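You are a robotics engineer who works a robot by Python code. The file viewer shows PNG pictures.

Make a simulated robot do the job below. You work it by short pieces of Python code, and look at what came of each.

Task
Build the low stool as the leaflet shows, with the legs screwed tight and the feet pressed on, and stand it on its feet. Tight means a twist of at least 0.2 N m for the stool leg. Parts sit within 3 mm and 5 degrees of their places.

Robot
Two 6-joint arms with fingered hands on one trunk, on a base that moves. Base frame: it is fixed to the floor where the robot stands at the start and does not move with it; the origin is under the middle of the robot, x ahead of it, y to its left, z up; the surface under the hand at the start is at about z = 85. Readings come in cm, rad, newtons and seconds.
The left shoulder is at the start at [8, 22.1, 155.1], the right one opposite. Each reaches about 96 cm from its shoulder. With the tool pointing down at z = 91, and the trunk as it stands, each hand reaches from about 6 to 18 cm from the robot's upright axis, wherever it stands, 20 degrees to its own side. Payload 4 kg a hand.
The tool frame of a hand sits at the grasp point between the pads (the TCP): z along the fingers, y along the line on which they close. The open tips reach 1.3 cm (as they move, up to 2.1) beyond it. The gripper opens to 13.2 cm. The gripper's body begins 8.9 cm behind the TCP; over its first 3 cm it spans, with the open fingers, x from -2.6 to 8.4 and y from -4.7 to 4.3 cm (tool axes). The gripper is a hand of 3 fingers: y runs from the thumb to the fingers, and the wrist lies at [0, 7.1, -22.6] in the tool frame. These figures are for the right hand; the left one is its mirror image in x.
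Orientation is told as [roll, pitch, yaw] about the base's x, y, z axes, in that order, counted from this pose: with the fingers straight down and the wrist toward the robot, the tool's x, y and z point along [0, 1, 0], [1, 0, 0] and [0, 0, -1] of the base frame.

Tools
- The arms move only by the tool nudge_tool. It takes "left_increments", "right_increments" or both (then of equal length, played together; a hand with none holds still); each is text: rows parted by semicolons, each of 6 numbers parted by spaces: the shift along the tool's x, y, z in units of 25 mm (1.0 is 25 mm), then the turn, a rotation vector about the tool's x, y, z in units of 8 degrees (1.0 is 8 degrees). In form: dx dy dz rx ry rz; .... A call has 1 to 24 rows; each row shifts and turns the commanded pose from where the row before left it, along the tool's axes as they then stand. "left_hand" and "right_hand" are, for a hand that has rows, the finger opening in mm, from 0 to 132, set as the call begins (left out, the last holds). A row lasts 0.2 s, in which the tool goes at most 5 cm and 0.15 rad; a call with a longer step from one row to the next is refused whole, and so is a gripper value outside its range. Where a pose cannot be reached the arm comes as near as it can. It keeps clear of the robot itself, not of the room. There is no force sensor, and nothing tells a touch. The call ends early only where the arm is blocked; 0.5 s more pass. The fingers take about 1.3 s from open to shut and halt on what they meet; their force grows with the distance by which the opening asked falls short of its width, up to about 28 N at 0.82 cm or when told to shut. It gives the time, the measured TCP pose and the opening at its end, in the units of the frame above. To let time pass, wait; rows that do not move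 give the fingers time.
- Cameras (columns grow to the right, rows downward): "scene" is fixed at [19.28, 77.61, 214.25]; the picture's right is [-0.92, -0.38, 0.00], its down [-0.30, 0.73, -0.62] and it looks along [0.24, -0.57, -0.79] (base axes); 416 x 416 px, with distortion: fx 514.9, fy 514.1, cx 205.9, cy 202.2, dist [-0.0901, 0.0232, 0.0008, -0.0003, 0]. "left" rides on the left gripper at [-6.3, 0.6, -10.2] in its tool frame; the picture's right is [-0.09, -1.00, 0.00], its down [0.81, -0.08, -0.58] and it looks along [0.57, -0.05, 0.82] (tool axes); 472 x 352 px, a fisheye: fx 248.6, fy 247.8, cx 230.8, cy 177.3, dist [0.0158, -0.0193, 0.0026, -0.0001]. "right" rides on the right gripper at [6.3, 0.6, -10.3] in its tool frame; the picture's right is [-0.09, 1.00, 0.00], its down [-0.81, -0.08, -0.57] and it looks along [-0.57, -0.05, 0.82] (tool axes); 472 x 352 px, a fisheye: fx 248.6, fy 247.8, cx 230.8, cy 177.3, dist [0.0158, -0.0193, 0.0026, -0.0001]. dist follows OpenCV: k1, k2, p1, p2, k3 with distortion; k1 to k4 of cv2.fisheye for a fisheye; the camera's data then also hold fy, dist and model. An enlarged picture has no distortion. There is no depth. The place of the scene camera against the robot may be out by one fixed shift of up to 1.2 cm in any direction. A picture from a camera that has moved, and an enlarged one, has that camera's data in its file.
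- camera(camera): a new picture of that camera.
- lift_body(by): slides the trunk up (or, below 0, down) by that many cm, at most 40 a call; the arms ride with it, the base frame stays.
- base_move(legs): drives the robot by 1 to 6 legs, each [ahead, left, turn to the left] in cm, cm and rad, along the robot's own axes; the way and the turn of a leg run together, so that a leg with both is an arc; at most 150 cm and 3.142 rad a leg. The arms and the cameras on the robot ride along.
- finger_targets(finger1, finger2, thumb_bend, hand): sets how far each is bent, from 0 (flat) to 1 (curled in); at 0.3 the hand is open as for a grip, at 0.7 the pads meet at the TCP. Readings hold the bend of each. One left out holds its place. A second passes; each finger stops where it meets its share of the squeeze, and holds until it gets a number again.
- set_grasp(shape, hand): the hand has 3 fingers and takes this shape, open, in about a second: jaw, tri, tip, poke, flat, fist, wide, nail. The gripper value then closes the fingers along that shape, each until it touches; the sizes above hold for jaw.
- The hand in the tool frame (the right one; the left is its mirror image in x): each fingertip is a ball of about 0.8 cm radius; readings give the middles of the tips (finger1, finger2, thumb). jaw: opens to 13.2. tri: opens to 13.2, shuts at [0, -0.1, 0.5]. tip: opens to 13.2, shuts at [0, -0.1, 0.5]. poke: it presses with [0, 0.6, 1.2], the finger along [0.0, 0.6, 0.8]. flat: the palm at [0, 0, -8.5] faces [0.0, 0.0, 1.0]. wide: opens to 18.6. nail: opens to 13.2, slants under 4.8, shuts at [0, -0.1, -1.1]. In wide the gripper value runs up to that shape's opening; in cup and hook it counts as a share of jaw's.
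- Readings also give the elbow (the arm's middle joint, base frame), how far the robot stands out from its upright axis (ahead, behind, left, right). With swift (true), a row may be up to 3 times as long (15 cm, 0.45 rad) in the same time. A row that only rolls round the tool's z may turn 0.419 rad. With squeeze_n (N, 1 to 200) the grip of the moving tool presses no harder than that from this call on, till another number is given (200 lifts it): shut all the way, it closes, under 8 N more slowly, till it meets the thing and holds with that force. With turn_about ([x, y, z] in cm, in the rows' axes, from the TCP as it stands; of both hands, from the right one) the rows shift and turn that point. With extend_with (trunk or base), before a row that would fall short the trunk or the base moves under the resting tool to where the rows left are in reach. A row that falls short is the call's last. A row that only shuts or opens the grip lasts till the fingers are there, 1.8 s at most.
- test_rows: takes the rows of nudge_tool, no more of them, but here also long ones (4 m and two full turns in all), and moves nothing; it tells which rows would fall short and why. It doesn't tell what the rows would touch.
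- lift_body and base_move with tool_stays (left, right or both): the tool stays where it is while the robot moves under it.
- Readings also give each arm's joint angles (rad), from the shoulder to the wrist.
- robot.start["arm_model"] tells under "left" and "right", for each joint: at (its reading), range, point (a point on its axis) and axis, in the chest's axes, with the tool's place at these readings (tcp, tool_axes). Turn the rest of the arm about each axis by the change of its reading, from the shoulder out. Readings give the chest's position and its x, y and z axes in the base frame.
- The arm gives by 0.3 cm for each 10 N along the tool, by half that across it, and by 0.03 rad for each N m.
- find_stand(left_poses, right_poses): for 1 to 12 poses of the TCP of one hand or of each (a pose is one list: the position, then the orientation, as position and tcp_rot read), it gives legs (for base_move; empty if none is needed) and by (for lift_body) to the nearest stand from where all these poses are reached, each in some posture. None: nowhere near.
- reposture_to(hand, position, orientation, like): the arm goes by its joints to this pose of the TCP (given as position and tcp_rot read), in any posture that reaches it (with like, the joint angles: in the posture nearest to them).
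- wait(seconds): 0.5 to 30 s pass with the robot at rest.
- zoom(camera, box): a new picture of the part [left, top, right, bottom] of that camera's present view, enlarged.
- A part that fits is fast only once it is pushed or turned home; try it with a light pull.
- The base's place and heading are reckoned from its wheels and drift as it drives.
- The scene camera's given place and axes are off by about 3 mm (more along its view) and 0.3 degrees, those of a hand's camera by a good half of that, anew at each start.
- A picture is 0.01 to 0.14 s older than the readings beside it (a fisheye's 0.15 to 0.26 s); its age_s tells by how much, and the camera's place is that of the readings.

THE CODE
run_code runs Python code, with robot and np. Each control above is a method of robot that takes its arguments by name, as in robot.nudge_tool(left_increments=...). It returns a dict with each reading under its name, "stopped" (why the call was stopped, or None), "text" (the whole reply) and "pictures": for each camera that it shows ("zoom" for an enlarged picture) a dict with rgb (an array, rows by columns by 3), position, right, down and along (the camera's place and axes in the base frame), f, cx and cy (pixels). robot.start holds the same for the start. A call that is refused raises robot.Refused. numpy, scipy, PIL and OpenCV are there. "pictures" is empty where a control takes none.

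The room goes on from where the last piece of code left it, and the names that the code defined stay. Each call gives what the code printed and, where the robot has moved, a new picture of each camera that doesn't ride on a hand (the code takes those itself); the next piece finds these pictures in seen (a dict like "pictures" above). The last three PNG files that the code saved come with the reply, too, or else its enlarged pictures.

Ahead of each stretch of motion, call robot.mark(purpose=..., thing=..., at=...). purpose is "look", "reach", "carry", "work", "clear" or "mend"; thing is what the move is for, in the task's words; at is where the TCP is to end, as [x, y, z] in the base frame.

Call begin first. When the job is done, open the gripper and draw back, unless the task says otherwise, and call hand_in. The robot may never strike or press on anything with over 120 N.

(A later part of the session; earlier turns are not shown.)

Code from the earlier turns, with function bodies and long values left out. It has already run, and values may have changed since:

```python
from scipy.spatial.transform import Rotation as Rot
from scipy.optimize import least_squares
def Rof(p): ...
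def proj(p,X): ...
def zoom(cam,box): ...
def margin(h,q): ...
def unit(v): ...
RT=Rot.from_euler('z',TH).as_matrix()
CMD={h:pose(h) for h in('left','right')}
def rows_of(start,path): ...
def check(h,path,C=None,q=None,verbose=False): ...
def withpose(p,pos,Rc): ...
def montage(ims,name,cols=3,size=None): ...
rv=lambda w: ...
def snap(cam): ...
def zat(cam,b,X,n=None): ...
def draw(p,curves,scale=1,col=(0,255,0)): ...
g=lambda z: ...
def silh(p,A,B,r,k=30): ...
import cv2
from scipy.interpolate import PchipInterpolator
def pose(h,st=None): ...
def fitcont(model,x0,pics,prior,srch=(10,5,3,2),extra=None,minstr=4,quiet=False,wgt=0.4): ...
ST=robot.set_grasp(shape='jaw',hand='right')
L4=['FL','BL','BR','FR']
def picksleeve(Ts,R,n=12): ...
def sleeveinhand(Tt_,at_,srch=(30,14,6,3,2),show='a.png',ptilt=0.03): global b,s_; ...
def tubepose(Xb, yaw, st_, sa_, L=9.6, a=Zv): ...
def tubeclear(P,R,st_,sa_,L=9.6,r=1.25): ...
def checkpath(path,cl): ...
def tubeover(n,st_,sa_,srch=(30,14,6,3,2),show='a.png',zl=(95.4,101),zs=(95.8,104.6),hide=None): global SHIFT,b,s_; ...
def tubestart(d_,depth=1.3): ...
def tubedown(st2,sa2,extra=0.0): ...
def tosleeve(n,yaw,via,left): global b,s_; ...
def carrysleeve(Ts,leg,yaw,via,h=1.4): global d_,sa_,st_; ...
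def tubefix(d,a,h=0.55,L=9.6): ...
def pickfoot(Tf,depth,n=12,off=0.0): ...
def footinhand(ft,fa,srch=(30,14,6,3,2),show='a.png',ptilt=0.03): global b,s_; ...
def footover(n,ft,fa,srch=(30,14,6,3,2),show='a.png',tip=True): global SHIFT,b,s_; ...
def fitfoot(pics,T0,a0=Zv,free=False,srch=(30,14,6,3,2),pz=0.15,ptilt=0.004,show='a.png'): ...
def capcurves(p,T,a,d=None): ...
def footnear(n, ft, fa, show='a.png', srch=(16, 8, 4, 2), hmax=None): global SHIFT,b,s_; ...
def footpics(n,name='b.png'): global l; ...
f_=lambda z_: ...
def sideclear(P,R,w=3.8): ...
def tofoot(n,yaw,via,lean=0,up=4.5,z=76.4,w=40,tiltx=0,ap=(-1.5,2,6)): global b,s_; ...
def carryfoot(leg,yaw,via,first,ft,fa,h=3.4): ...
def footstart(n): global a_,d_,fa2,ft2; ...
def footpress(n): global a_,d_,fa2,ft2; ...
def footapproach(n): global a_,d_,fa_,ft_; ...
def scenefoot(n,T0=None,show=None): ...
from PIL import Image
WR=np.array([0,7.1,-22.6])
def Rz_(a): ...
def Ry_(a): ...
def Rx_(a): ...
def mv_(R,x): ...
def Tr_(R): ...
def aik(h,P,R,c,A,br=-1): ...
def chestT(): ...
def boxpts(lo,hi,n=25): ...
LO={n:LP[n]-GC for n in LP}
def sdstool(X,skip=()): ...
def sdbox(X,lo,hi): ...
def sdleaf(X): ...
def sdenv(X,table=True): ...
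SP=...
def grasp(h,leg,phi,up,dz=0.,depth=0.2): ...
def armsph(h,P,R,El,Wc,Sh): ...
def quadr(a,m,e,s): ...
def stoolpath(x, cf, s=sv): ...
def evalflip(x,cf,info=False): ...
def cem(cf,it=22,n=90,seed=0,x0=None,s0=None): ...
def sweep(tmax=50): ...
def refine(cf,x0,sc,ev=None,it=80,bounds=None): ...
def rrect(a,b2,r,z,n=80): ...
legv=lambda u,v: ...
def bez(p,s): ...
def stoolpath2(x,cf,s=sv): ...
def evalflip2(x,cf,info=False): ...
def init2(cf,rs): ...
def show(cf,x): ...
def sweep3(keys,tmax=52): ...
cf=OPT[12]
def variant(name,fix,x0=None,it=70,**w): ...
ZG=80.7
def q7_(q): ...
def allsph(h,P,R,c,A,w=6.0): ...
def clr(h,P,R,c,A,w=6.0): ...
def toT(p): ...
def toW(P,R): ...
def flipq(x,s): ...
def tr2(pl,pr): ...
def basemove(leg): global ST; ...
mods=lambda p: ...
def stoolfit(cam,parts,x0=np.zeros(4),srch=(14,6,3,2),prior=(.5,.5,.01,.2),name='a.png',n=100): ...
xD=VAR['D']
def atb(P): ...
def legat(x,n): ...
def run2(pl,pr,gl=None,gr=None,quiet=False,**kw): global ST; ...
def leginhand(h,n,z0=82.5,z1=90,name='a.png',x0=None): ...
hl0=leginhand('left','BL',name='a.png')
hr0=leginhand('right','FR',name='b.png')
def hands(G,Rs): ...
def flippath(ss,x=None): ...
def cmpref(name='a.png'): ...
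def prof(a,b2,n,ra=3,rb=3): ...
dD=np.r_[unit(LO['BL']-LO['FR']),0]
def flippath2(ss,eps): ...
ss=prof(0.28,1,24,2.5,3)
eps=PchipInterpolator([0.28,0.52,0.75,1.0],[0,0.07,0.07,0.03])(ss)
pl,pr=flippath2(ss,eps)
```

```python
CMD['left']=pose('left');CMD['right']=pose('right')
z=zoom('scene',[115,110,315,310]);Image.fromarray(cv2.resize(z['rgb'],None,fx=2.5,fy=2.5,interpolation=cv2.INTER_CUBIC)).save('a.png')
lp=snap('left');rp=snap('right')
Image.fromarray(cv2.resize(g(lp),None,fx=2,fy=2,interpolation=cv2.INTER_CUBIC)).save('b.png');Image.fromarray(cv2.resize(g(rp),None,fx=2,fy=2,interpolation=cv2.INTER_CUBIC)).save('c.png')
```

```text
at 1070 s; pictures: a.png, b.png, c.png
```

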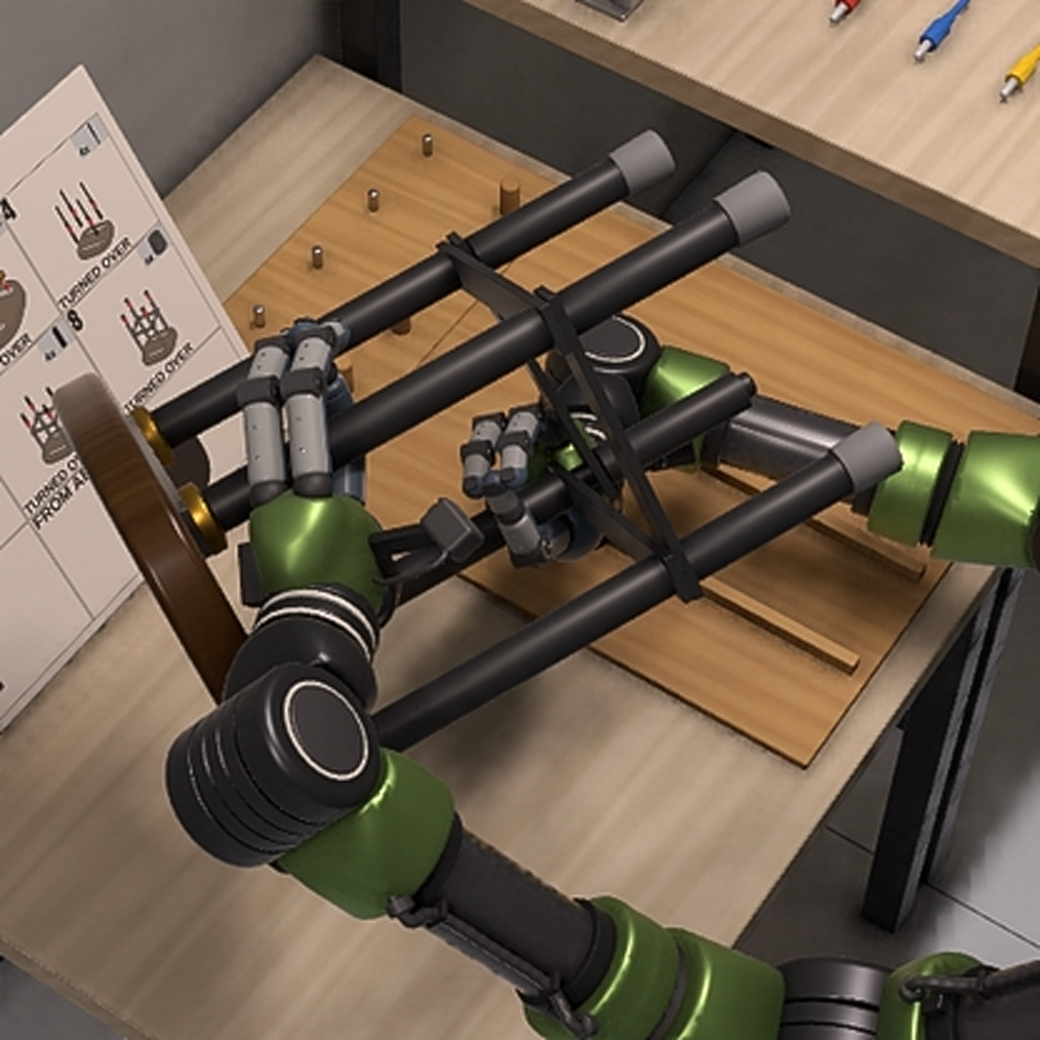

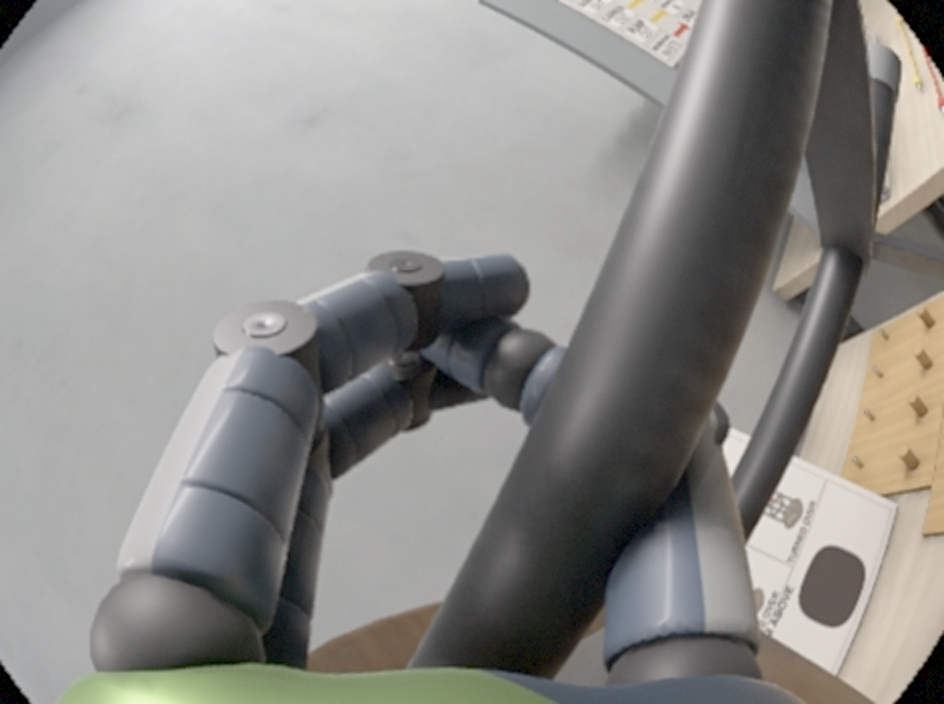

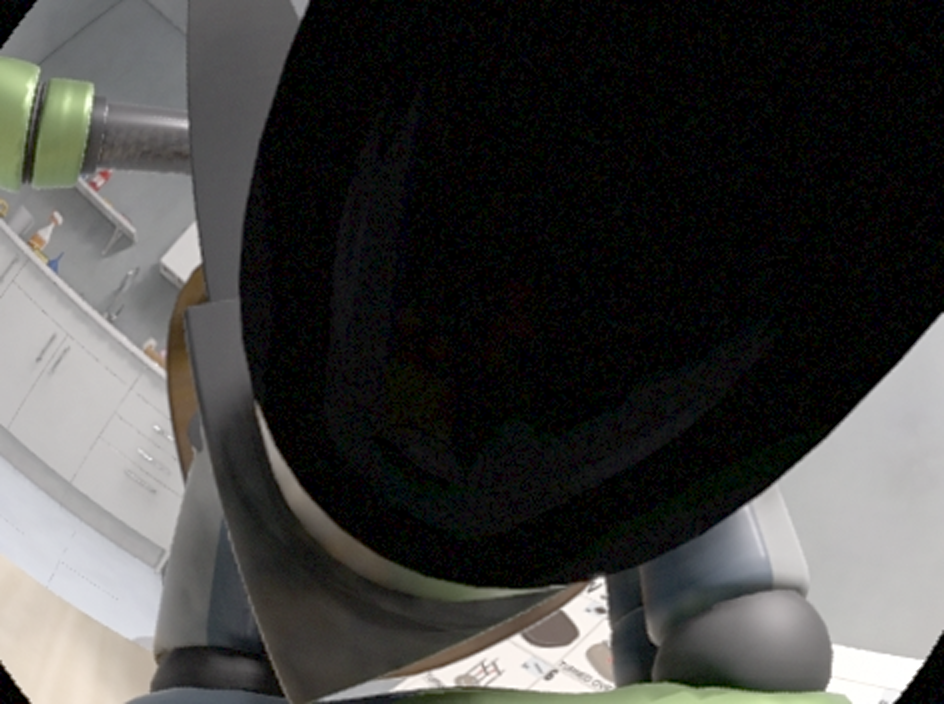

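```python
sc=snap('scene');Image.fromarray(cv2.resize(g(sc),None,fx=2.5,fy=2.5,interpolation=cv2.INTER_CUBIC)).save('a.png')
montage([g(zoom('scene',b_)) for b_ in ([180,260,336,416],[250,130,406,286],[40,260,196,416],[200,180,320,300])],'b.png',2,620)
s0=seen['scene']['rgb'] if 'scene' in seen else None
Image.fromarray(cv2.resize(s0[170:300,200:330],None,fx=6,fy=6,interpolation=cv2.INTER_CUBIC)).save('c.png')
```

```text
at 1070 s; pictures: a.png, b.png, c.png
```

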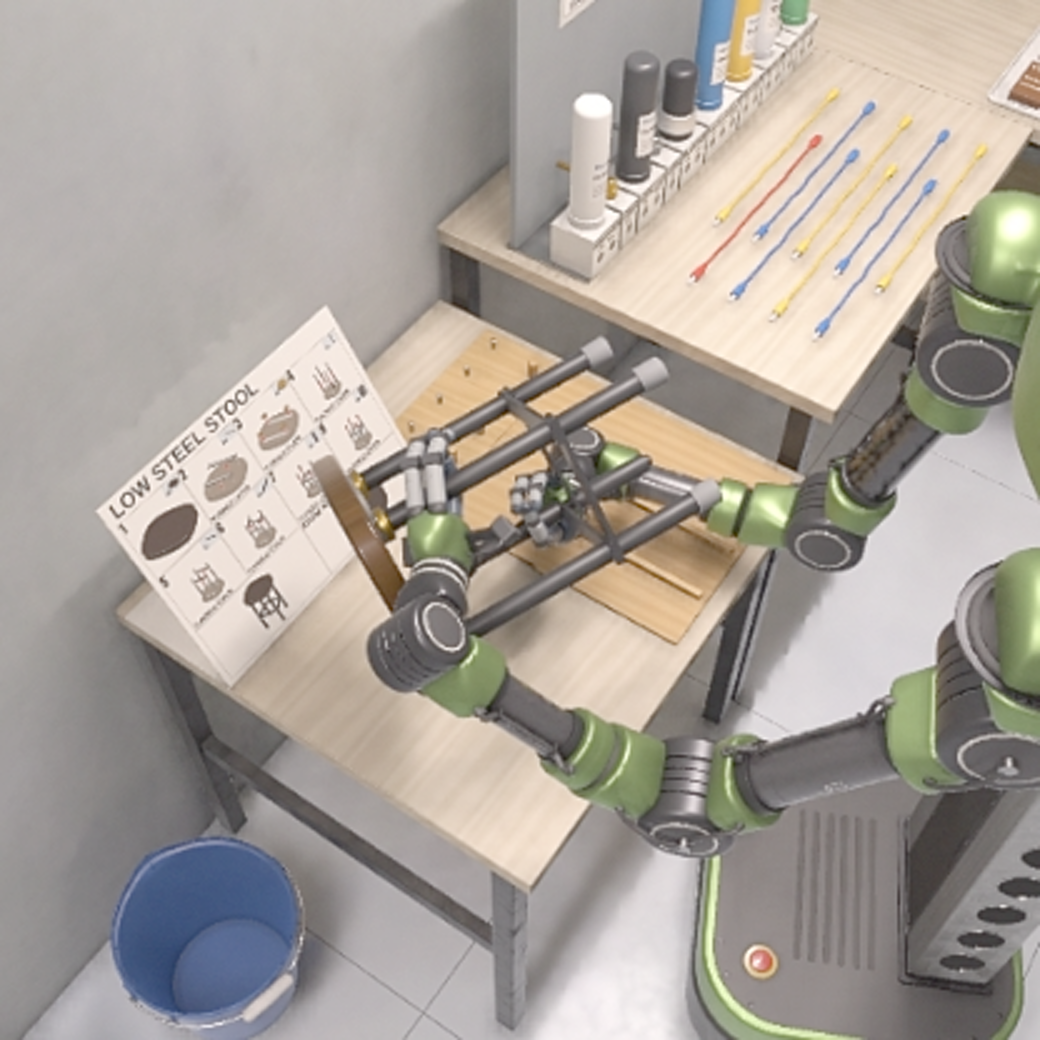

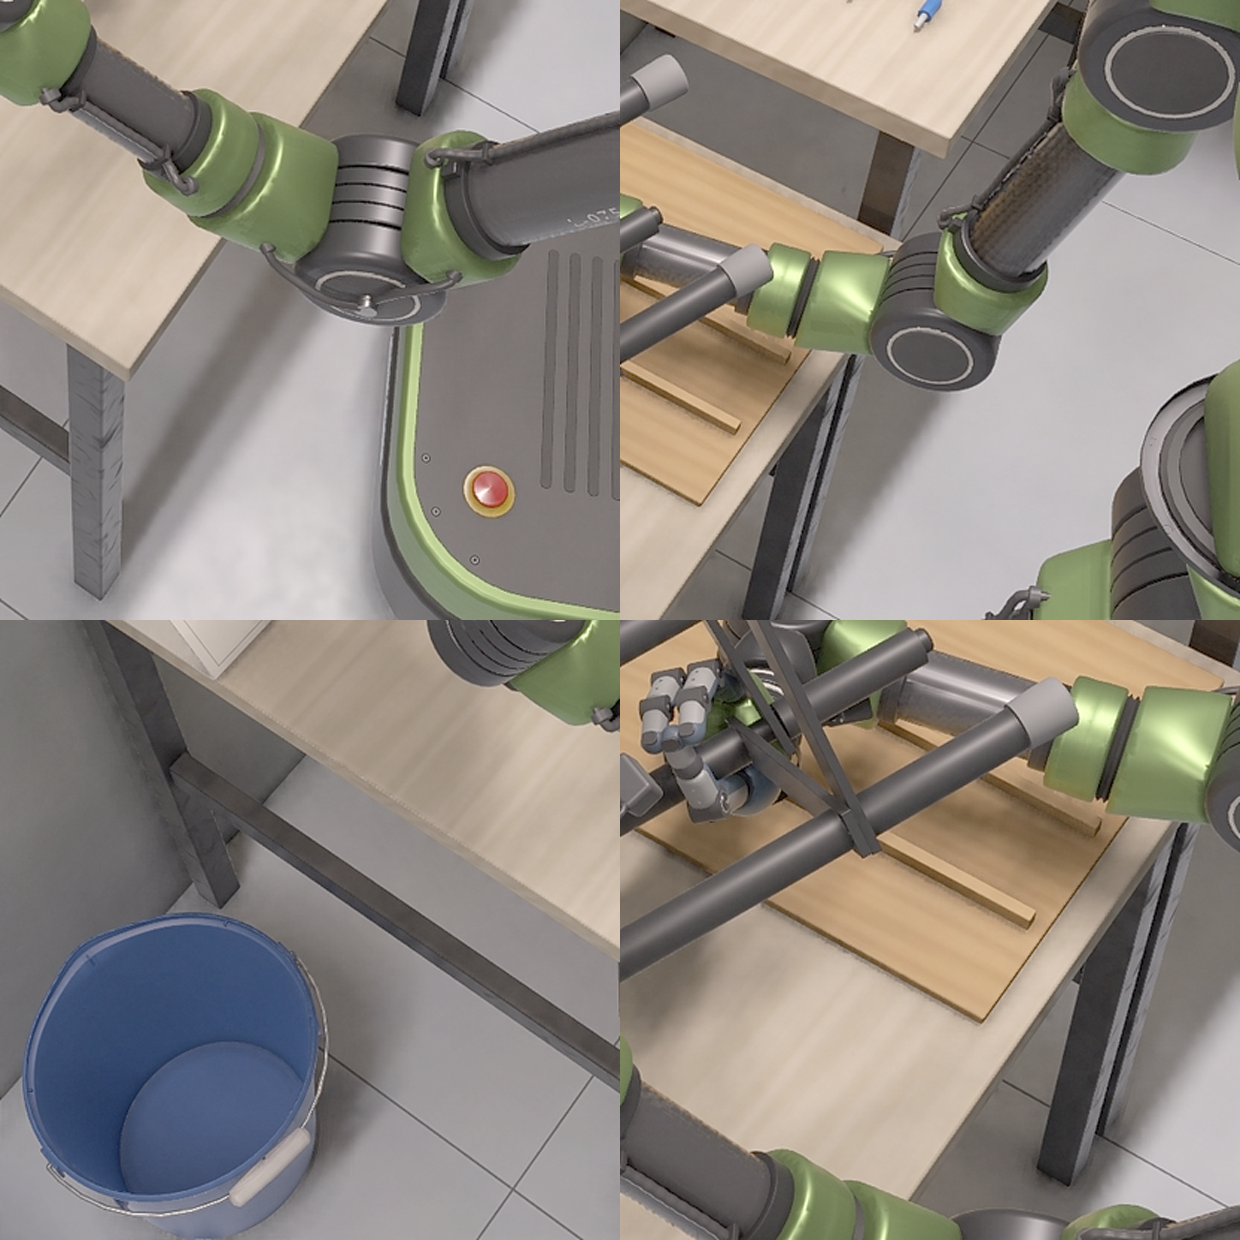

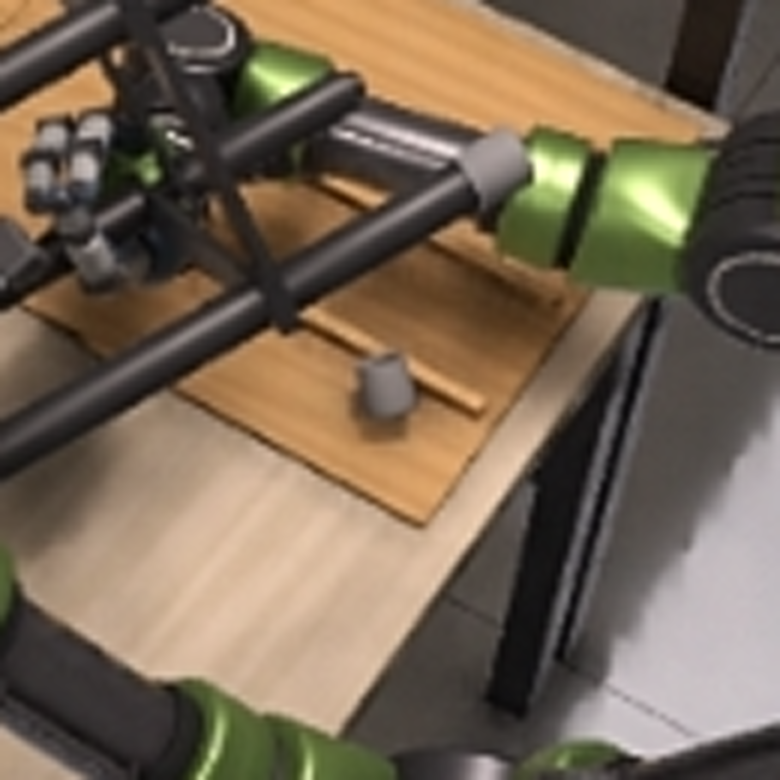

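```python
sc=snap('scene');zS=withpose(zoom('scene',[115,110,315,310]),sc['position'],Rof(sc))
SF=lambda n,z:np.r_[LO[n],z-ZG]
obs=[(SF('BL',107.1),(775,197)),(SF('BR',107.1),(662,153)),(SF('FL',107.1),(888,445)),(SF('FR',106.3),(747,383)),(SF('BL',73.9),(200,518)),(SF('BR',73.9),(150,435)),(SF('BR',94),(462,258)),(SF('BL',94),(552,322)),(SF('FL',94),(680,572))]
G_,R_,_=stoolpath2(xD[None],cf,np.array([0.38]));Gi,Ri=G_[0,2],R_[0,2]
def sp_(x,X): return (x[:3]+np.atleast_2d(X)@(rv(x[3:6])@Ri).T)@RT.T
f=lambda x:np.concatenate([proj(zS,sp_(x,X))-((np.array(p_)+.5)/2.5-.5) for X,p_ in obs])
r=least_squares(f,np.r_[Gi,0,0,0]);xs=r.x;print(xs,np.abs(r.fun).round(1))
def stoolcurves(p,x,legs=L4,seat=True):
    cs=[]
    for n in legs:
        cs+=silh(p,sp_(x,SF(n,75))[0],sp_(x,SF(n,92.5))[0],1.24,24)+silh(p,sp_(x,SF(n,95.5))[0],sp_(x,SF(n,103.5))[0],1.25,12)
    if seat:
        t=np.linspace(0,2*np.pi,60)+0.01
        for z in(70,72.85): cs.append(sp_(x,np.c_[np.sign(np.cos(t))*4+9.7*np.cos(t),np.sign(np.sin(t))*7+9.7*np.sin(t),0*t+z-ZG]))
    return cs
Image.fromarray(draw(zS,stoolcurves(zS,xs),2.5)).save('a.png');lp=snap('left');Image.fromarray(draw(lp,stoolcurves(lp,xs),2)).save('b.png')
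Rs_=rv(xs[3:6])@Ri;print('axis',Rs_[:,2],np.degrees(np.arccos(Rs_[2,2])),'zmin',(xs[:3]+SP@Rs_.T)[:,2].min(),'env',sdenv(xs[:3]+SP@Rs_.T).min())
ST=robot.wait(seconds=0.5)
for h in('left','right'):
    P,R=toT(pose(h));print(h,P,ST[h+'_fingertips'],ST[h+'_bend'],'TCP in stool',(P-xs[:3])@Rs_+[0,0,ZG]);a=R.T@(xs[:3]+Rs_@np.r_[LO[cf[h]],0]-P);d=R.T@Rs_[:,2];print('  leg in tool at x=0',a-d*a[0]/d[0],'dir',d,'height',ZG-a[0]/d[0])
```

```text
[56.151 11.875 99.85   0.135 -0.091  0.597] [0.5 0.1 1.4 0.4 0.7 0.9 1.7 0.5 0.6 0.1 0.1 0.5 0.6 1.5 0.4 0.2 1.7 0.7]
axis [-0.466 -0.857  0.219] 77.37016040039558 zmin 80.85079576265899 env 10.85079576265899
left [ 58.194  11.804 114.72 ] [[-1.13, -0.82, -0.36], [1.31, -0.86, -0.32], [-0.08, 0.07, -0.52]] [0.78, 0.78, 0.87] TCP in stool [12.898  7.304 83.061]
  leg in tool at x=0 [ 0.    -1.176 -5.89 ] dir [-0.844 -0.321  0.429] height 80.9120321453452
right [53.399  1.66  95.24 ] [[1.13, 0.11, 0.24], [-1.21, -0.11, 0.2], [-0.02, -0.18, 0.07]] [0.74, 0.74, 0.77] TCP in stool [-3.952 -5.998 89.733]
  leg in tool at x=0 [ 0.    -1.433 -5.008] dir [ 0.848  0.354 -0.394] height 91.20027284392046
at 1071 s; pictures: scene, a.png, b.png
```

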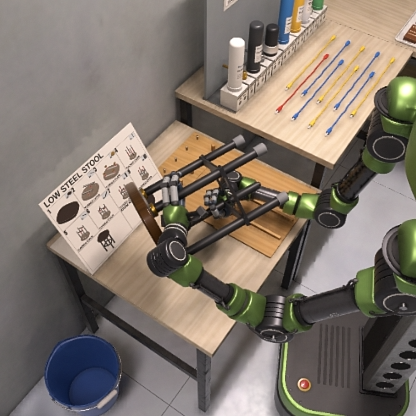

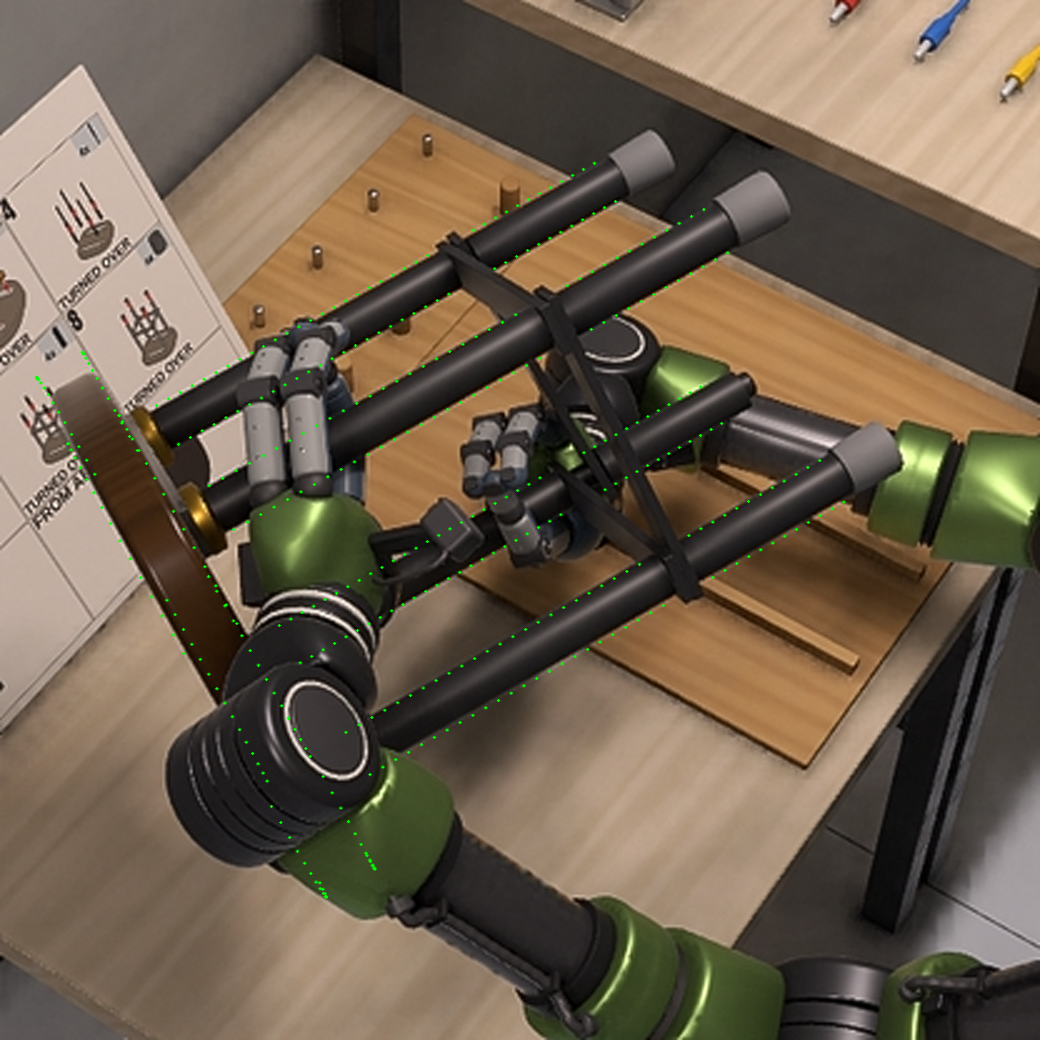

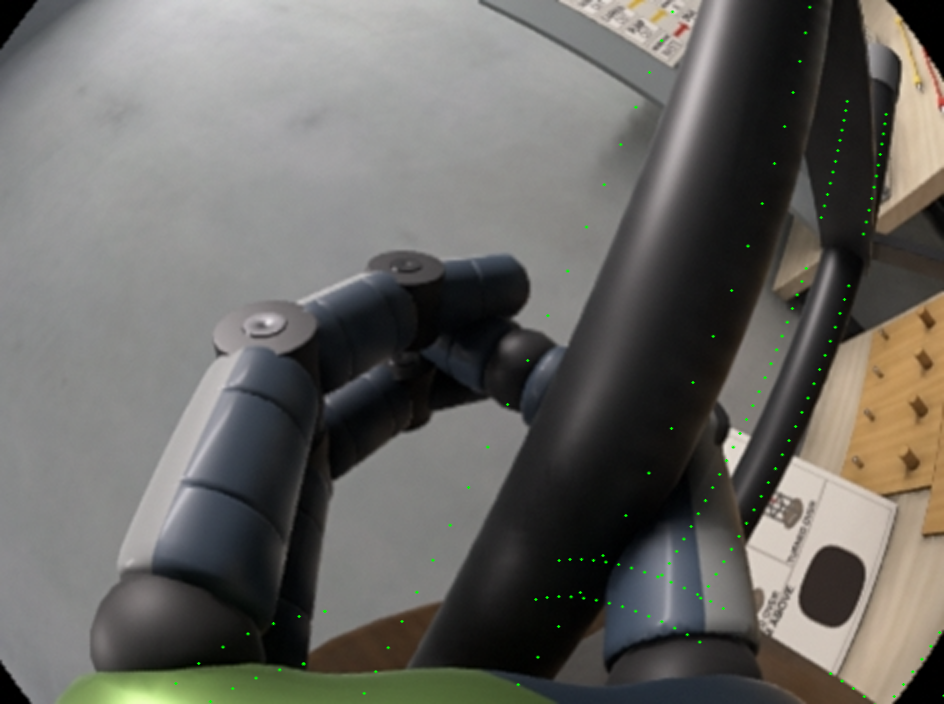

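```python
def fitstool(x0,use,srch=(8,4,2),prior=(1,1,1,.05,.05,.05),name='a.png',Rb=None):
    """use: list of (picture, [(leg,z0,z1),...])"""
    def model(x,k):
        p,parts=use[k];cs=[]
        for n,z0,z1 in parts: cs+=silh(p,sp_(x,SF(n,z0))[0],sp_(x,SF(n,z1))[0],1.245,max(8,int((z1-z0)*3)))
        return cs
    x=fitcont(model,x0,[u_[0] for u_ in use],np.array(prior),srch=srch,minstr=3)
    montage([draw(dict(p,rgb=g(p)),model(x,k)) for k,(p,_) in enumerate(use)],name,size=520,cols=min(3,len(use)));return x
lp=snap('left');sc=snap('scene');zS=withpose(zoom('scene',[115,110,315,310]),sc['position'],Rof(sc))
use=[(zS,[('BL',86,92.5),('BL',95.5,103.5),('BR',75,81),('BR',86,92),('BR',95.5,103.5),('FL',78,92),('FL',95.5,103.5),('FR',98,103)]),(lp,[('BL',83,90),('BR',82,92)])]
xs2=fitstool(xs+np.r_[0.2,-0.4,0,0,0,0],use,srch=(14,8,4,2));print(xs2);xs=xs2
Rs_=rv(xs[3:6])@Ri;print('axis',Rs_[:,2],'zmin',(xs[:3]+SP@Rs_.T)[:,2].min(),(xs[:3]+SP@Rs_.T)[(xs[:3]+SP@Rs_.T)[:,2].argmin()],'g in stool',-Rs_[2])
for n in L4: print(n,[(xs[:3]+Rs_@SF(n,z)).round(1) for z in(73,94,107)])
for h in('left','right'):
    P,R=toT(pose(h));print(h,P,'R',R.T.round(2).tolist(),'wrist',P+R@WR,'g in tool',-R[2]);a=R.T@(xs[:3]+Rs_@np.r_[LO[cf[h]],0]-P);d=R.T@Rs_[:,2];print('  leg in tool at x=0',a-d*a[0]/d[0],'dir',d,'height',ZG-a[0]/d[0])
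Pr=pose('right');Pl=pose('left')
montage([g(zat('scene',sc,Pr[0]+Pr[1]@[3,0,-6],70)),g(zat('scene',sc,Pl[0]+Pl[1]@[0,0,-6],80))],'b.png',2,700)
```

```text
fit {0: (367, 0.25), 1: (102, 0.27)}
[56.325 11.385 99.37   0.142 -0.088  0.595]
axis [-0.466 -0.858  0.216] zmin 80.37199596566046 [61.858 16.075 80.372] g in stool [-0.78  -0.588 -0.216]
FL [array([49.3, 23.7, 97.6]), array([ 39.5,   5.7, 102.1]), array([ 33.4,  -5.4, 104.9])]
BL [array([ 58.6,  21.6, 109.2]), array([ 48.8,   3.6, 113.7]), array([ 42.8,  -7.6, 116.5])]
BR [array([70.5, 12.2, 97.8]), array([ 60.8,  -5.8, 102.3]), array([ 54.7, -16.9, 105.1])]
FR [array([61.2, 14.4, 86.2]), array([51.4, -3.6, 90.8]), array([ 45.4, -14.8,  93.6])]
left [ 58.194  11.804 114.72 ] R [[0.81, 0.45, -0.37], [0.08, 0.54, 0.84], [0.58, -0.71, 0.4]] wrist [ 45.759  31.716 111.545] g in tool [ 0.372 -0.836 -0.403]
  leg in tool at x=0 [ 0.    -1.878 -5.487] dir [-0.843 -0.324  0.428] height 81.0392346698284
right [53.399  1.66  95.24 ] R [[-0.8, -0.45, 0.38], [0.59, -0.6, 0.54], [-0.01, 0.66, 0.75]] wrist [ 57.929 -17.491  82.054] g in tool [-0.383 -0.536 -0.752]
  leg in tool at x=0 [ 0.    -1.352 -5.748] dir [ 0.847  0.353 -0.397] height 91.3228624189068
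at 1071 s; pictures: a.png, b.png
```

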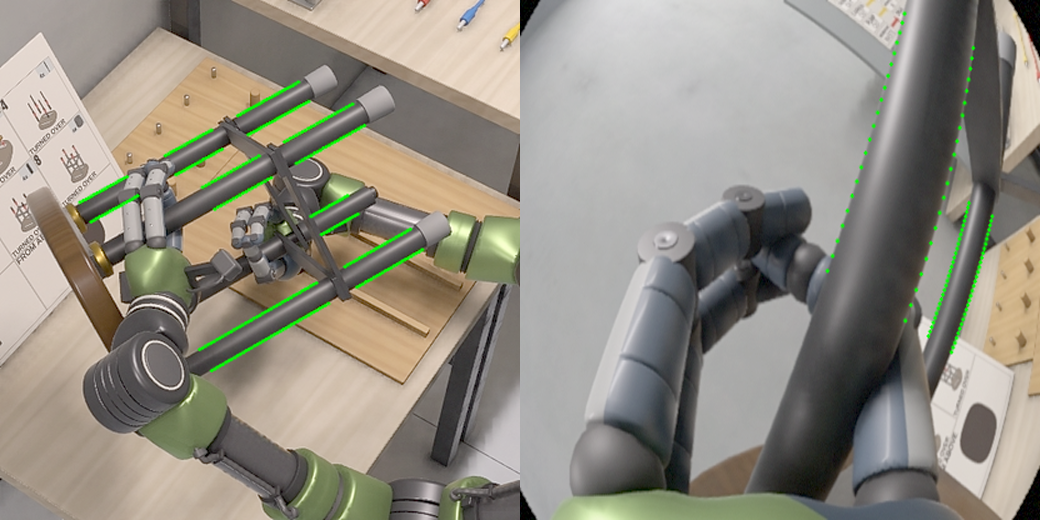

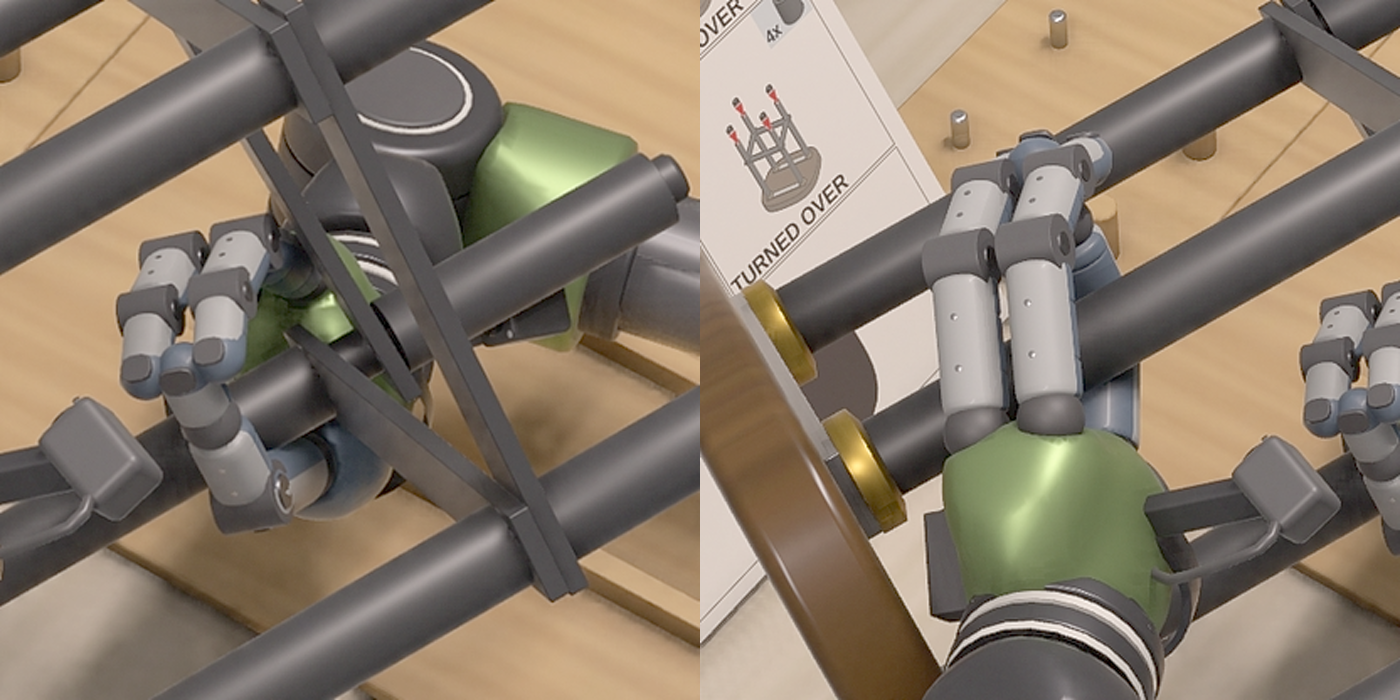

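```python
Gc=xs[:3].copy();Rc=rv(xs[3:6])@Ri
REL={}
for h in('left','right'):
    P,R=toT(pose(h));REL[h]=((P-Gc)@Rc,Rc.T@R);zt=REL[h][1][:,2];print(h,'azimuth of hand',np.degrees(np.arctan2(-zt[1],-zt[0])),'wrist in stool',REL[h][0]+REL[h][1]@WR+[0,0,ZG],ST[h+'_joint angles'])
ax_=Rc[:,2];az0=np.arctan2(ax_[1],ax_[0]);el0=np.arcsin(ax_[2]);nh=np.array([np.sin(az0),-np.cos(az0),0]);print(np.degrees([az0,el0]),(rv(nh*0.1)@ax_))
tS=np.linspace(0,2*np.pi,120,endpoint=False)+0.01
SEAT=np.concatenate([np.c_[np.sign(np.cos(tS))*4+r_*np.cos(tS),np.sign(np.sin(tS))*7+r_*np.sin(tS),0*tS+z-ZG] for z,r_ in((70,9.2),(70.5,9.7),(72.85,9.7))])
def piv(el,psi,C,gap=0.):
    R=Rz_(np.array(psi))@rv(nh*(el-el0))@Rc;R45=Rz_(np.array(psi))@rv(nh*(np.radians(45)-el0))@Rc
    e=SEAT[(SEAT@R45.T)[:,2].argmin()];G=np.r_[C,70.]-R@e;G[2]=70+gap-(SEAT@R.T)[:,2].min();return G,R
def relblend(h,f,hh,phi,off=(0,-4.8)):
    p0,R0=REL[h];R1=grasp(h,cf[h],np.array(phi),1)[1];R=rv(Rot.from_matrix(R1@R0.T).as_rotvec()*f)@R0
    a=R0.T@(np.r_[LO[cf[h]],0]-p0);d=R0[2];t=-a[0]/d[0];l0=a+d*t;l=l0+(np.r_[0,off]-l0)*f
    return np.r_[LO[cf[h]],t+(hh-ZG-t)*f]-R@l,R
c,A=chestT()
def evalH(h,P,R,G,Rs,c=c,A=A):
    q,El,Wc,Sh,ex=aik(h,P,R,c,A);X,r=armsph(h,P,R,El,Wc,Sh);ds=sdstool((X-G)@Rs,skip=(cf[h],))-r
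    return round(float(margin(h,q7_(q))-ex),2),round(float((sdenv(X)-r).min()),1),round(float(ds[4:].min()),1),round(float(sdbox(A.T@(El-c),[-25,-10,-200],[-6,10,50])),0),q.round(2).tolist()
for psi in(0,-0.25,-0.5):
  for C in([50,2],[46,5]):
    print('psi',psi,C,'centre',piv(np.pi/2,psi,C)[0].round(1))
    for el in(27,45,70,90):
        G,Rs=piv(np.radians(el),psi,C);f=np.clip((el-27)/45,0,1);o=[]
        for h,hh,phi in(('left',83,np.radians(150)),('right',86,np.radians(-110))):
            p,R=relblend(h,f,hh,phi);o.append(evalH(h,G+Rs@p,Rs@R,G,Rs))
        print('   ',el,o)
```

```text
left azimuth of hand 147.6429596659887 wrist in stool [ 0.27  23.981 70.799] [-0.051, 0.581, 0.0, 1.731, 1.37, -1.695, -0.454]
right azimuth of hand -122.13899766814173 wrist in stool [ -8.595 -25.501 101.   ] [0.19, 0.141, 0.0, 1.487, 1.819, -1.738, -1.073]
[-118.489   12.456] [-0.453 -0.835  0.312]
psi 0 [50, 2] centre [55.2 18.1 80.7]
    27 [(0.49, 18.6, -2.3, 26.0, [-0.14, 0.17, 1.94, 1.46, -1.52, -0.44]), (-0.04, 0.5, -0.4, 15.0, [0.51, -0.18, 1.75, 1.66, -2.04, -0.93])]
    45 [(0.61, 17.2, 0.9, 27.0, [-0.04, 0.18, 1.83, 1.48, -1.39, -0.29]), (-0.04, 4.3, 0.1, 20.0, [0.33, -0.04, 1.74, 1.65, -2.05, -0.58])]
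    70 [(0.72, 14.9, 1.6, 29.0, [0.04, 0.23, 1.63, 1.4, -1.29, -0.0]), (-0.06, 3.6, 1.5, 27.0, [0.15, 0.17, 1.5, 1.71, -2.07, -0.19])]
    90 [(0.69, 8.5, 1.3, 33.0, [0.1, 0.36, 1.21, 1.57, -1.32, -0.0]), (0.01, 4.0, 1.8, 30.0, [0.07, 0.28, 1.42, 1.63, -1.99, 0.13])]
psi 0 [46, 5] centre [51.2 21.1 80.7]
    27 [(0.4, 20.0, -2.3, 24.0, [-0.04, 0.1, 2.03, 1.51, -1.61, -0.43]), (0.06, 0.5, -0.4, 12.0, [0.41, -0.29, 1.85, 1.65, -1.95, -0.96])]
    45 [(0.52, 18.5, 0.9, 25.0, [0.06, 0.12, 1.9, 1.53, -1.49, -0.28]), (0.06, 4.5, 0.1, 17.0, [0.23, -0.13, 1.83, 1.63, -1.95, -0.58])]
    70 [(0.62, 15.4, 1.6, 28.0, [0.14, 0.18, 1.71, 1.43, -1.39, -0.0]), (0.04, 3.6, 1.5, 24.0, [0.05, 0.09, 1.59, 1.7, -1.97, -0.18])]
    90 [(0.59, 8.7, 1.3, 32.0, [0.2, 0.31, 1.29, 1.57, -1.41, 0.02]), (0.11, 4.5, 1.8, 28.0, [-0.02, 0.21, 1.52, 1.62, -1.9, 0.16])]
psi -0.25 [50, 2] centre [59.  16.3 80.7]
    27 [(0.26, 16.4, -2.3, 31.0, [-0.13, 0.33, 1.72, 1.58, -1.75, -0.51]), (0.26, 0.5, -0.4, 8.0, [0.46, -0.39, 1.92, 1.64, -1.74, -1.0])]
    45 [(0.39, 15.6, 0.9, 33.0, [-0.05, 0.37, 1.56, 1.58, -1.61, -0.37]), (0.24, 4.7, 0.1, 14.0, [0.3, -0.21, 1.9, 1.61, -1.77, -0.6])]
    70 [(0.53, 14.6, 1.6, 36.0, [0.0, 0.46, 1.3, 1.47, -1.48, -0.14]), (0.19, 3.9, 1.5, 23.0, [0.15, 0.04, 1.65, 1.68, -1.82, -0.19])]
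    90 [(0.5, 8.5, 1.3, 43.0, [0.04, 0.71, 0.63, 1.59, -1.51, -0.23]), (0.24, 4.2, 1.8, 27.0, [0.09, 0.17, 1.57, 1.6, -1.76, 0.16])]
psi -0.25 [46, 5] centre [55.  19.3 80.7]
    27 [(0.18, 17.7, -2.3, 29.0, [-0.04, 0.26, 1.82, 1.63, -1.83, -0.48]), (0.41, 0.5, -0.4, 8.0, [0.31, -0.5, 1.99, 1.64, -1.6, -1.05])]
    45 [(0.31, 16.5, 0.9, 31.0, [0.04, 0.3, 1.65, 1.62, -1.69, -0.34]), (0.36, 4.7, 0.1, 12.0, [0.17, -0.3, 1.98, 1.59, -1.64, -0.62])]
    70 [(0.44, 14.6, 1.6, 34.0, [0.09, 0.4, 1.4, 1.49, -1.57, -0.11]), (0.29, 4.3, 1.5, 20.0, [0.04, -0.04, 1.74, 1.67, -1.71, -0.2])]
    90 [(0.42, 8.6, 1.3, 41.0, [0.12, 0.6, 0.82, 1.57, -1.58, -0.15]), (0.34, 4.3, 1.8, 24.0, [-0.01, 0.1, 1.66, 1.59, -1.67, 0.18])]
psi -0.5 [50, 2] centre [62.3 13.6 80.7]
    27 [(0.04, 15.9, -2.3, 36.0, [-0.14, 0.49, 1.46, 1.65, -1.97, -0.6]), (0.54, 0.8, -0.4, 8.0, [0.24, -0.57, 2.03, 1.69, -1.29, -1.12])]
    45 [(0.19, 15.8, 0.9, 38.0, [-0.09, 0.57, 1.24, 1.63, -1.82, -0.49]), (0.54, 4.7, 0.1, 11.0, [0.19, -0.37, 2.03, 1.57, -1.41, -0.64])]
    70 [(0.35, 15.3, 1.6, 43.0, [-0.05, 0.73, 0.85, 1.49, -1.66, -0.34]), (0.46, 4.3, 1.5, 19.0, [0.12, -0.09, 1.79, 1.65, -1.54, -0.21])]
    90 [(-5.05, 6.9, 1.3, 48.0, [-0.04, 0.96, 0.21, 1.53, -1.67, -0.4]), (0.49, 4.4, 1.8, 23.0, [0.09, 0.05, 1.7, 1.56, -1.52, 0.18])]
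psi -0.5 [46, 5] centre [58.3 16.6 80.7]
    27 [(-0.03, 16.1, -2.3, 34.0, [-0.06, 0.42, 1.58, 1.71, -2.03, -0.54]), (0.5, 2.9, -0.4, 13.0, [-0.04, -0.65, 2.06, 1.76, -1.02, -1.21])]
    45 [(0.12, 15.6, 0.9, 37.0, [-0.01, 0.49, 1.37, 1.66, -1.89, -0.43]), (0.49, 4.7, 0.1, 12.0, [0.01, -0.45, 2.08, 1.56, -1.24, -0.66])]
    70 [(0.27, 15.8, 1.6, 41.0, [0.02, 0.63, 1.03, 1.5, -1.73, -0.27]), (0.59, 4.8, 1.5, 17.0, [-0.0, -0.16, 1.86, 1.63, -1.42, -0.22])]
    90 [(-2.93, 8.5, 1.3, 48.0, [0.03, 0.95, 0.21, 1.5, -1.73, -0.42]), (0.6, 5.6, 1.8, 21.0, [-0.02, -0.01, 1.78, 1.54, -1.41, 0.2])]
at 1071 s; pictures: none, as the robot has not moved
```

```python
def evalA(h,P,R,G,Rs):
    c,A=chestT();q,El,Wc,Sh,ex=aik(h,P,R,c,A);X,r=armsph(h,P,R,El,Wc,Sh);ds=sdstool((X-G)@Rs,skip=(cf[h],))-r;de=sdenv(X)-r
    return round(float(margin(h,q7_(q))-ex),2),(int(de.argmin()),round(float(de.min()),1)),round(float(ds[4:8].min()),1),round(float(ds[8:].min()),1),round(float(sdbox(A.T@(El-c),[-25,-10,-200],[-6,10,50])),0)
PSI=-0.14;CC=[51.5,2.5];E1=np.radians(30)
G1,R1=piv(E1,PSI,CC,0.6);print(G1,piv(np.pi/2,PSI,CC)[0])
fs=prof(0,1,18,4,5);H=[]
for f in fs:
    Rs=rv(Rot.from_matrix(R1@Rc.T).as_rotvec()*f)@Rc;G=Gc+(G1-Gc)*np.array([min(1,f*1.0),min(1,f*1.0),f**1.3]);H.append(hands(G,Rs))
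    print(round(f,2),(G+SEAT@Rs.T)[:,2].min().round(1),sdenv(G+SP@Rs.T,False).min().round(1),[evalA(h,*toT(H[-1][h]),G,Rs) for h in('left','right')])
pl=[k['left'] for k in H];pr=[k['right'] for k in H];print(tr2(pl,pr))
```

```text
[48.43   3.576 90.516] [58.883 17.698 80.7  ]
0.01 80.4 11.5 [(0.31, (11, 16.4), -2.3, 2.8, 39.0), (0.27, (10, 3.2), -0.4, 10.8, 27.0)]
0.04 80.2 11.7 [(0.32, (11, 16.3), -2.3, 2.8, 39.0), (0.27, (10, 3.1), -0.4, 10.9, 26.0)]
0.09 79.9 12.0 [(0.32, (11, 16.3), -2.3, 2.8, 39.0), (0.27, (10, 3.1), -0.4, 10.9, 25.0)]
0.16 79.4 12.3 [(0.32, (11, 16.2), -2.3, 2.7, 38.0), (0.27, (10, 3.2), -0.4, 11.0, 24.0)]
0.23 78.7 12.7 [(0.32, (11, 16.2), -2.3, 2.7, 38.0), (0.27, (10, 3.4), -0.4, 11.1, 23.0)]
0.3 78.1 13.0 [(0.32, (11, 16.1), -2.3, 2.7, 37.0), (0.26, (7, 3.7), -0.4, 11.1, 22.0)]
0.37 77.4 13.3 [(0.33, (11, 16.1), -2.3, 2.7, 36.0), (0.26, (7, 3.6), -0.4, 11.1, 21.0)]
0.45 76.7 13.1 [(0.33, (11, 16.2), -2.3, 2.7, 36.0), (0.25, (7, 3.6), -0.4, 11.1, 20.0)]
0.52 75.9 11.9 [(0.33, (11, 16.3), -2.3, 2.7, 35.0), (0.24, (7, 3.5), -0.4, 11.1, 19.0)]
0.59 75.2 10.7 [(0.34, (11, 16.4), -2.3, 2.8, 35.0), (0.23, (7, 3.4), -0.4, 11.0, 18.0)]
0.66 74.4 9.5 [(0.34, (11, 16.5), -2.3, 2.8, 34.0), (0.22, (7, 3.3), -0.4, 11.0, 17.0)]
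0.73 73.6 8.3 [(0.34, (11, 16.7), -2.3, 2.8, 33.0), (0.21, (7, 3.2), -0.4, 11.0, 16.0)]
0.81 72.8 7.1 [(0.35, (11, 16.9), -2.3, 2.9, 33.0), (0.2, (7, 3.1), -0.4, 10.9, 15.0)]
0.87 72.0 6.1 [(0.35, (10, 16.8), -2.3, 2.9, 32.0), (0.19, (7, 2.9), -0.4, 10.8, 14.0)]
0.93 71.4 5.2 [(0.35, (10, 16.6), -2.3, 3.0, 32.0), (0.18, (7, 2.8), -0.4, 10.7, 13.0)]
0.97 71.0 4.6 [(0.35, (10, 16.5), -2.3, 3.0, 31.0), (0.17, (7, 2.7), -0.4, 10.7, 13.0)]
0.99 70.7 4.3 [(0.35, (10, 16.5), -2.3, 3.0, 31.0), (0.16, (7, 2.6), -0.4, 10.7, 13.0)]
1.0 70.6 4.1 [(0.35, (10, 16.5), -2.3, 3.0, 31.0), (0.16, (7, 2.6), -0.4, 10.6, 13.0)]
every row is in reach
left fingertips at the last pose, as now bent (base frame): [[52.3, -4.0, 105.7], [54.2, -3.9, 104.2], [53.6, -3.2, 105.4]]
right fingertips at the last pose, as now bent (base frame): [[40.9, -15.3, 90.5], [42.8, -15.2, 89.0], [41.7, -15.3, 89.5]]
at 1071 s; pictures: scene
```

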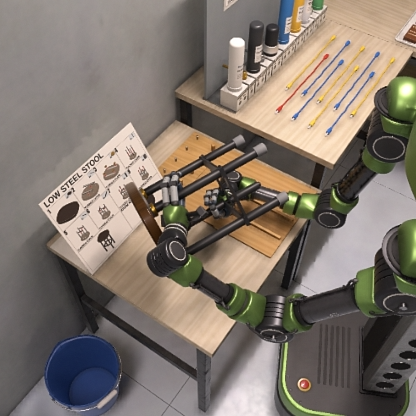

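```python
CMD['left']=pose('left');CMD['right']=pose('right')
robot.mark(purpose='mend',thing='stool (set it back on its seat)',at=atb(pr[-1][0]))
run2(pl,pr)
for h in('left','right'):print(ST[h+'_fingertips'],ST[h+'_bend'])
def setstool(G,Rs):
    global Ri,xs
    Ri=Rs.copy();xs=np.r_[G,0,0,0]
setstool(G1,R1)
def look(box=(115,110,335,330)):
    global sc,zS,lp,rp
    sc=snap('scene');zS=withpose(zoom('scene',box),sc['position'],Rof(sc));lp=snap('left');rp=snap('right')
    Image.fromarray(draw(dict(zS,rgb=g(zS)),stoolcurves(zS,xs),2.5)).save('a.png')
    Image.fromarray(np.hstack([draw(dict(p,rgb=g(p)),stoolcurves(p,xs),1.6) for p in(lp,rp)])).save('b.png')
look()
```

```text
left t=1074.9 tab [ 52.397   7.734 104.77 ] yaw_t 67.4 err [-0.659  0.333 -0.002] [ 0.019 -0.     0.005] w 0.35 chest z 120.78 stopped: None
right t=1074.9 tab [43.512 -6.234 89.79 ] yaw_t -42.0 err [-0.198  0.041  0.215] [ 0.016 -0.01   0.004] w 0.0 chest z 120.78 stopped: None
[[-1.13, -0.82, -0.36], [1.31, -0.86, -0.32], [-0.04, 0.14, -0.51]] [0.78, 0.78, 0.87]
[[1.13, 0.11, 0.24], [-1.21, -0.11, 0.2], [-0.02, -0.18, 0.07]] [0.74, 0.74, 0.77]
at 1075 s; pictures: scene, a.png, b.png
```

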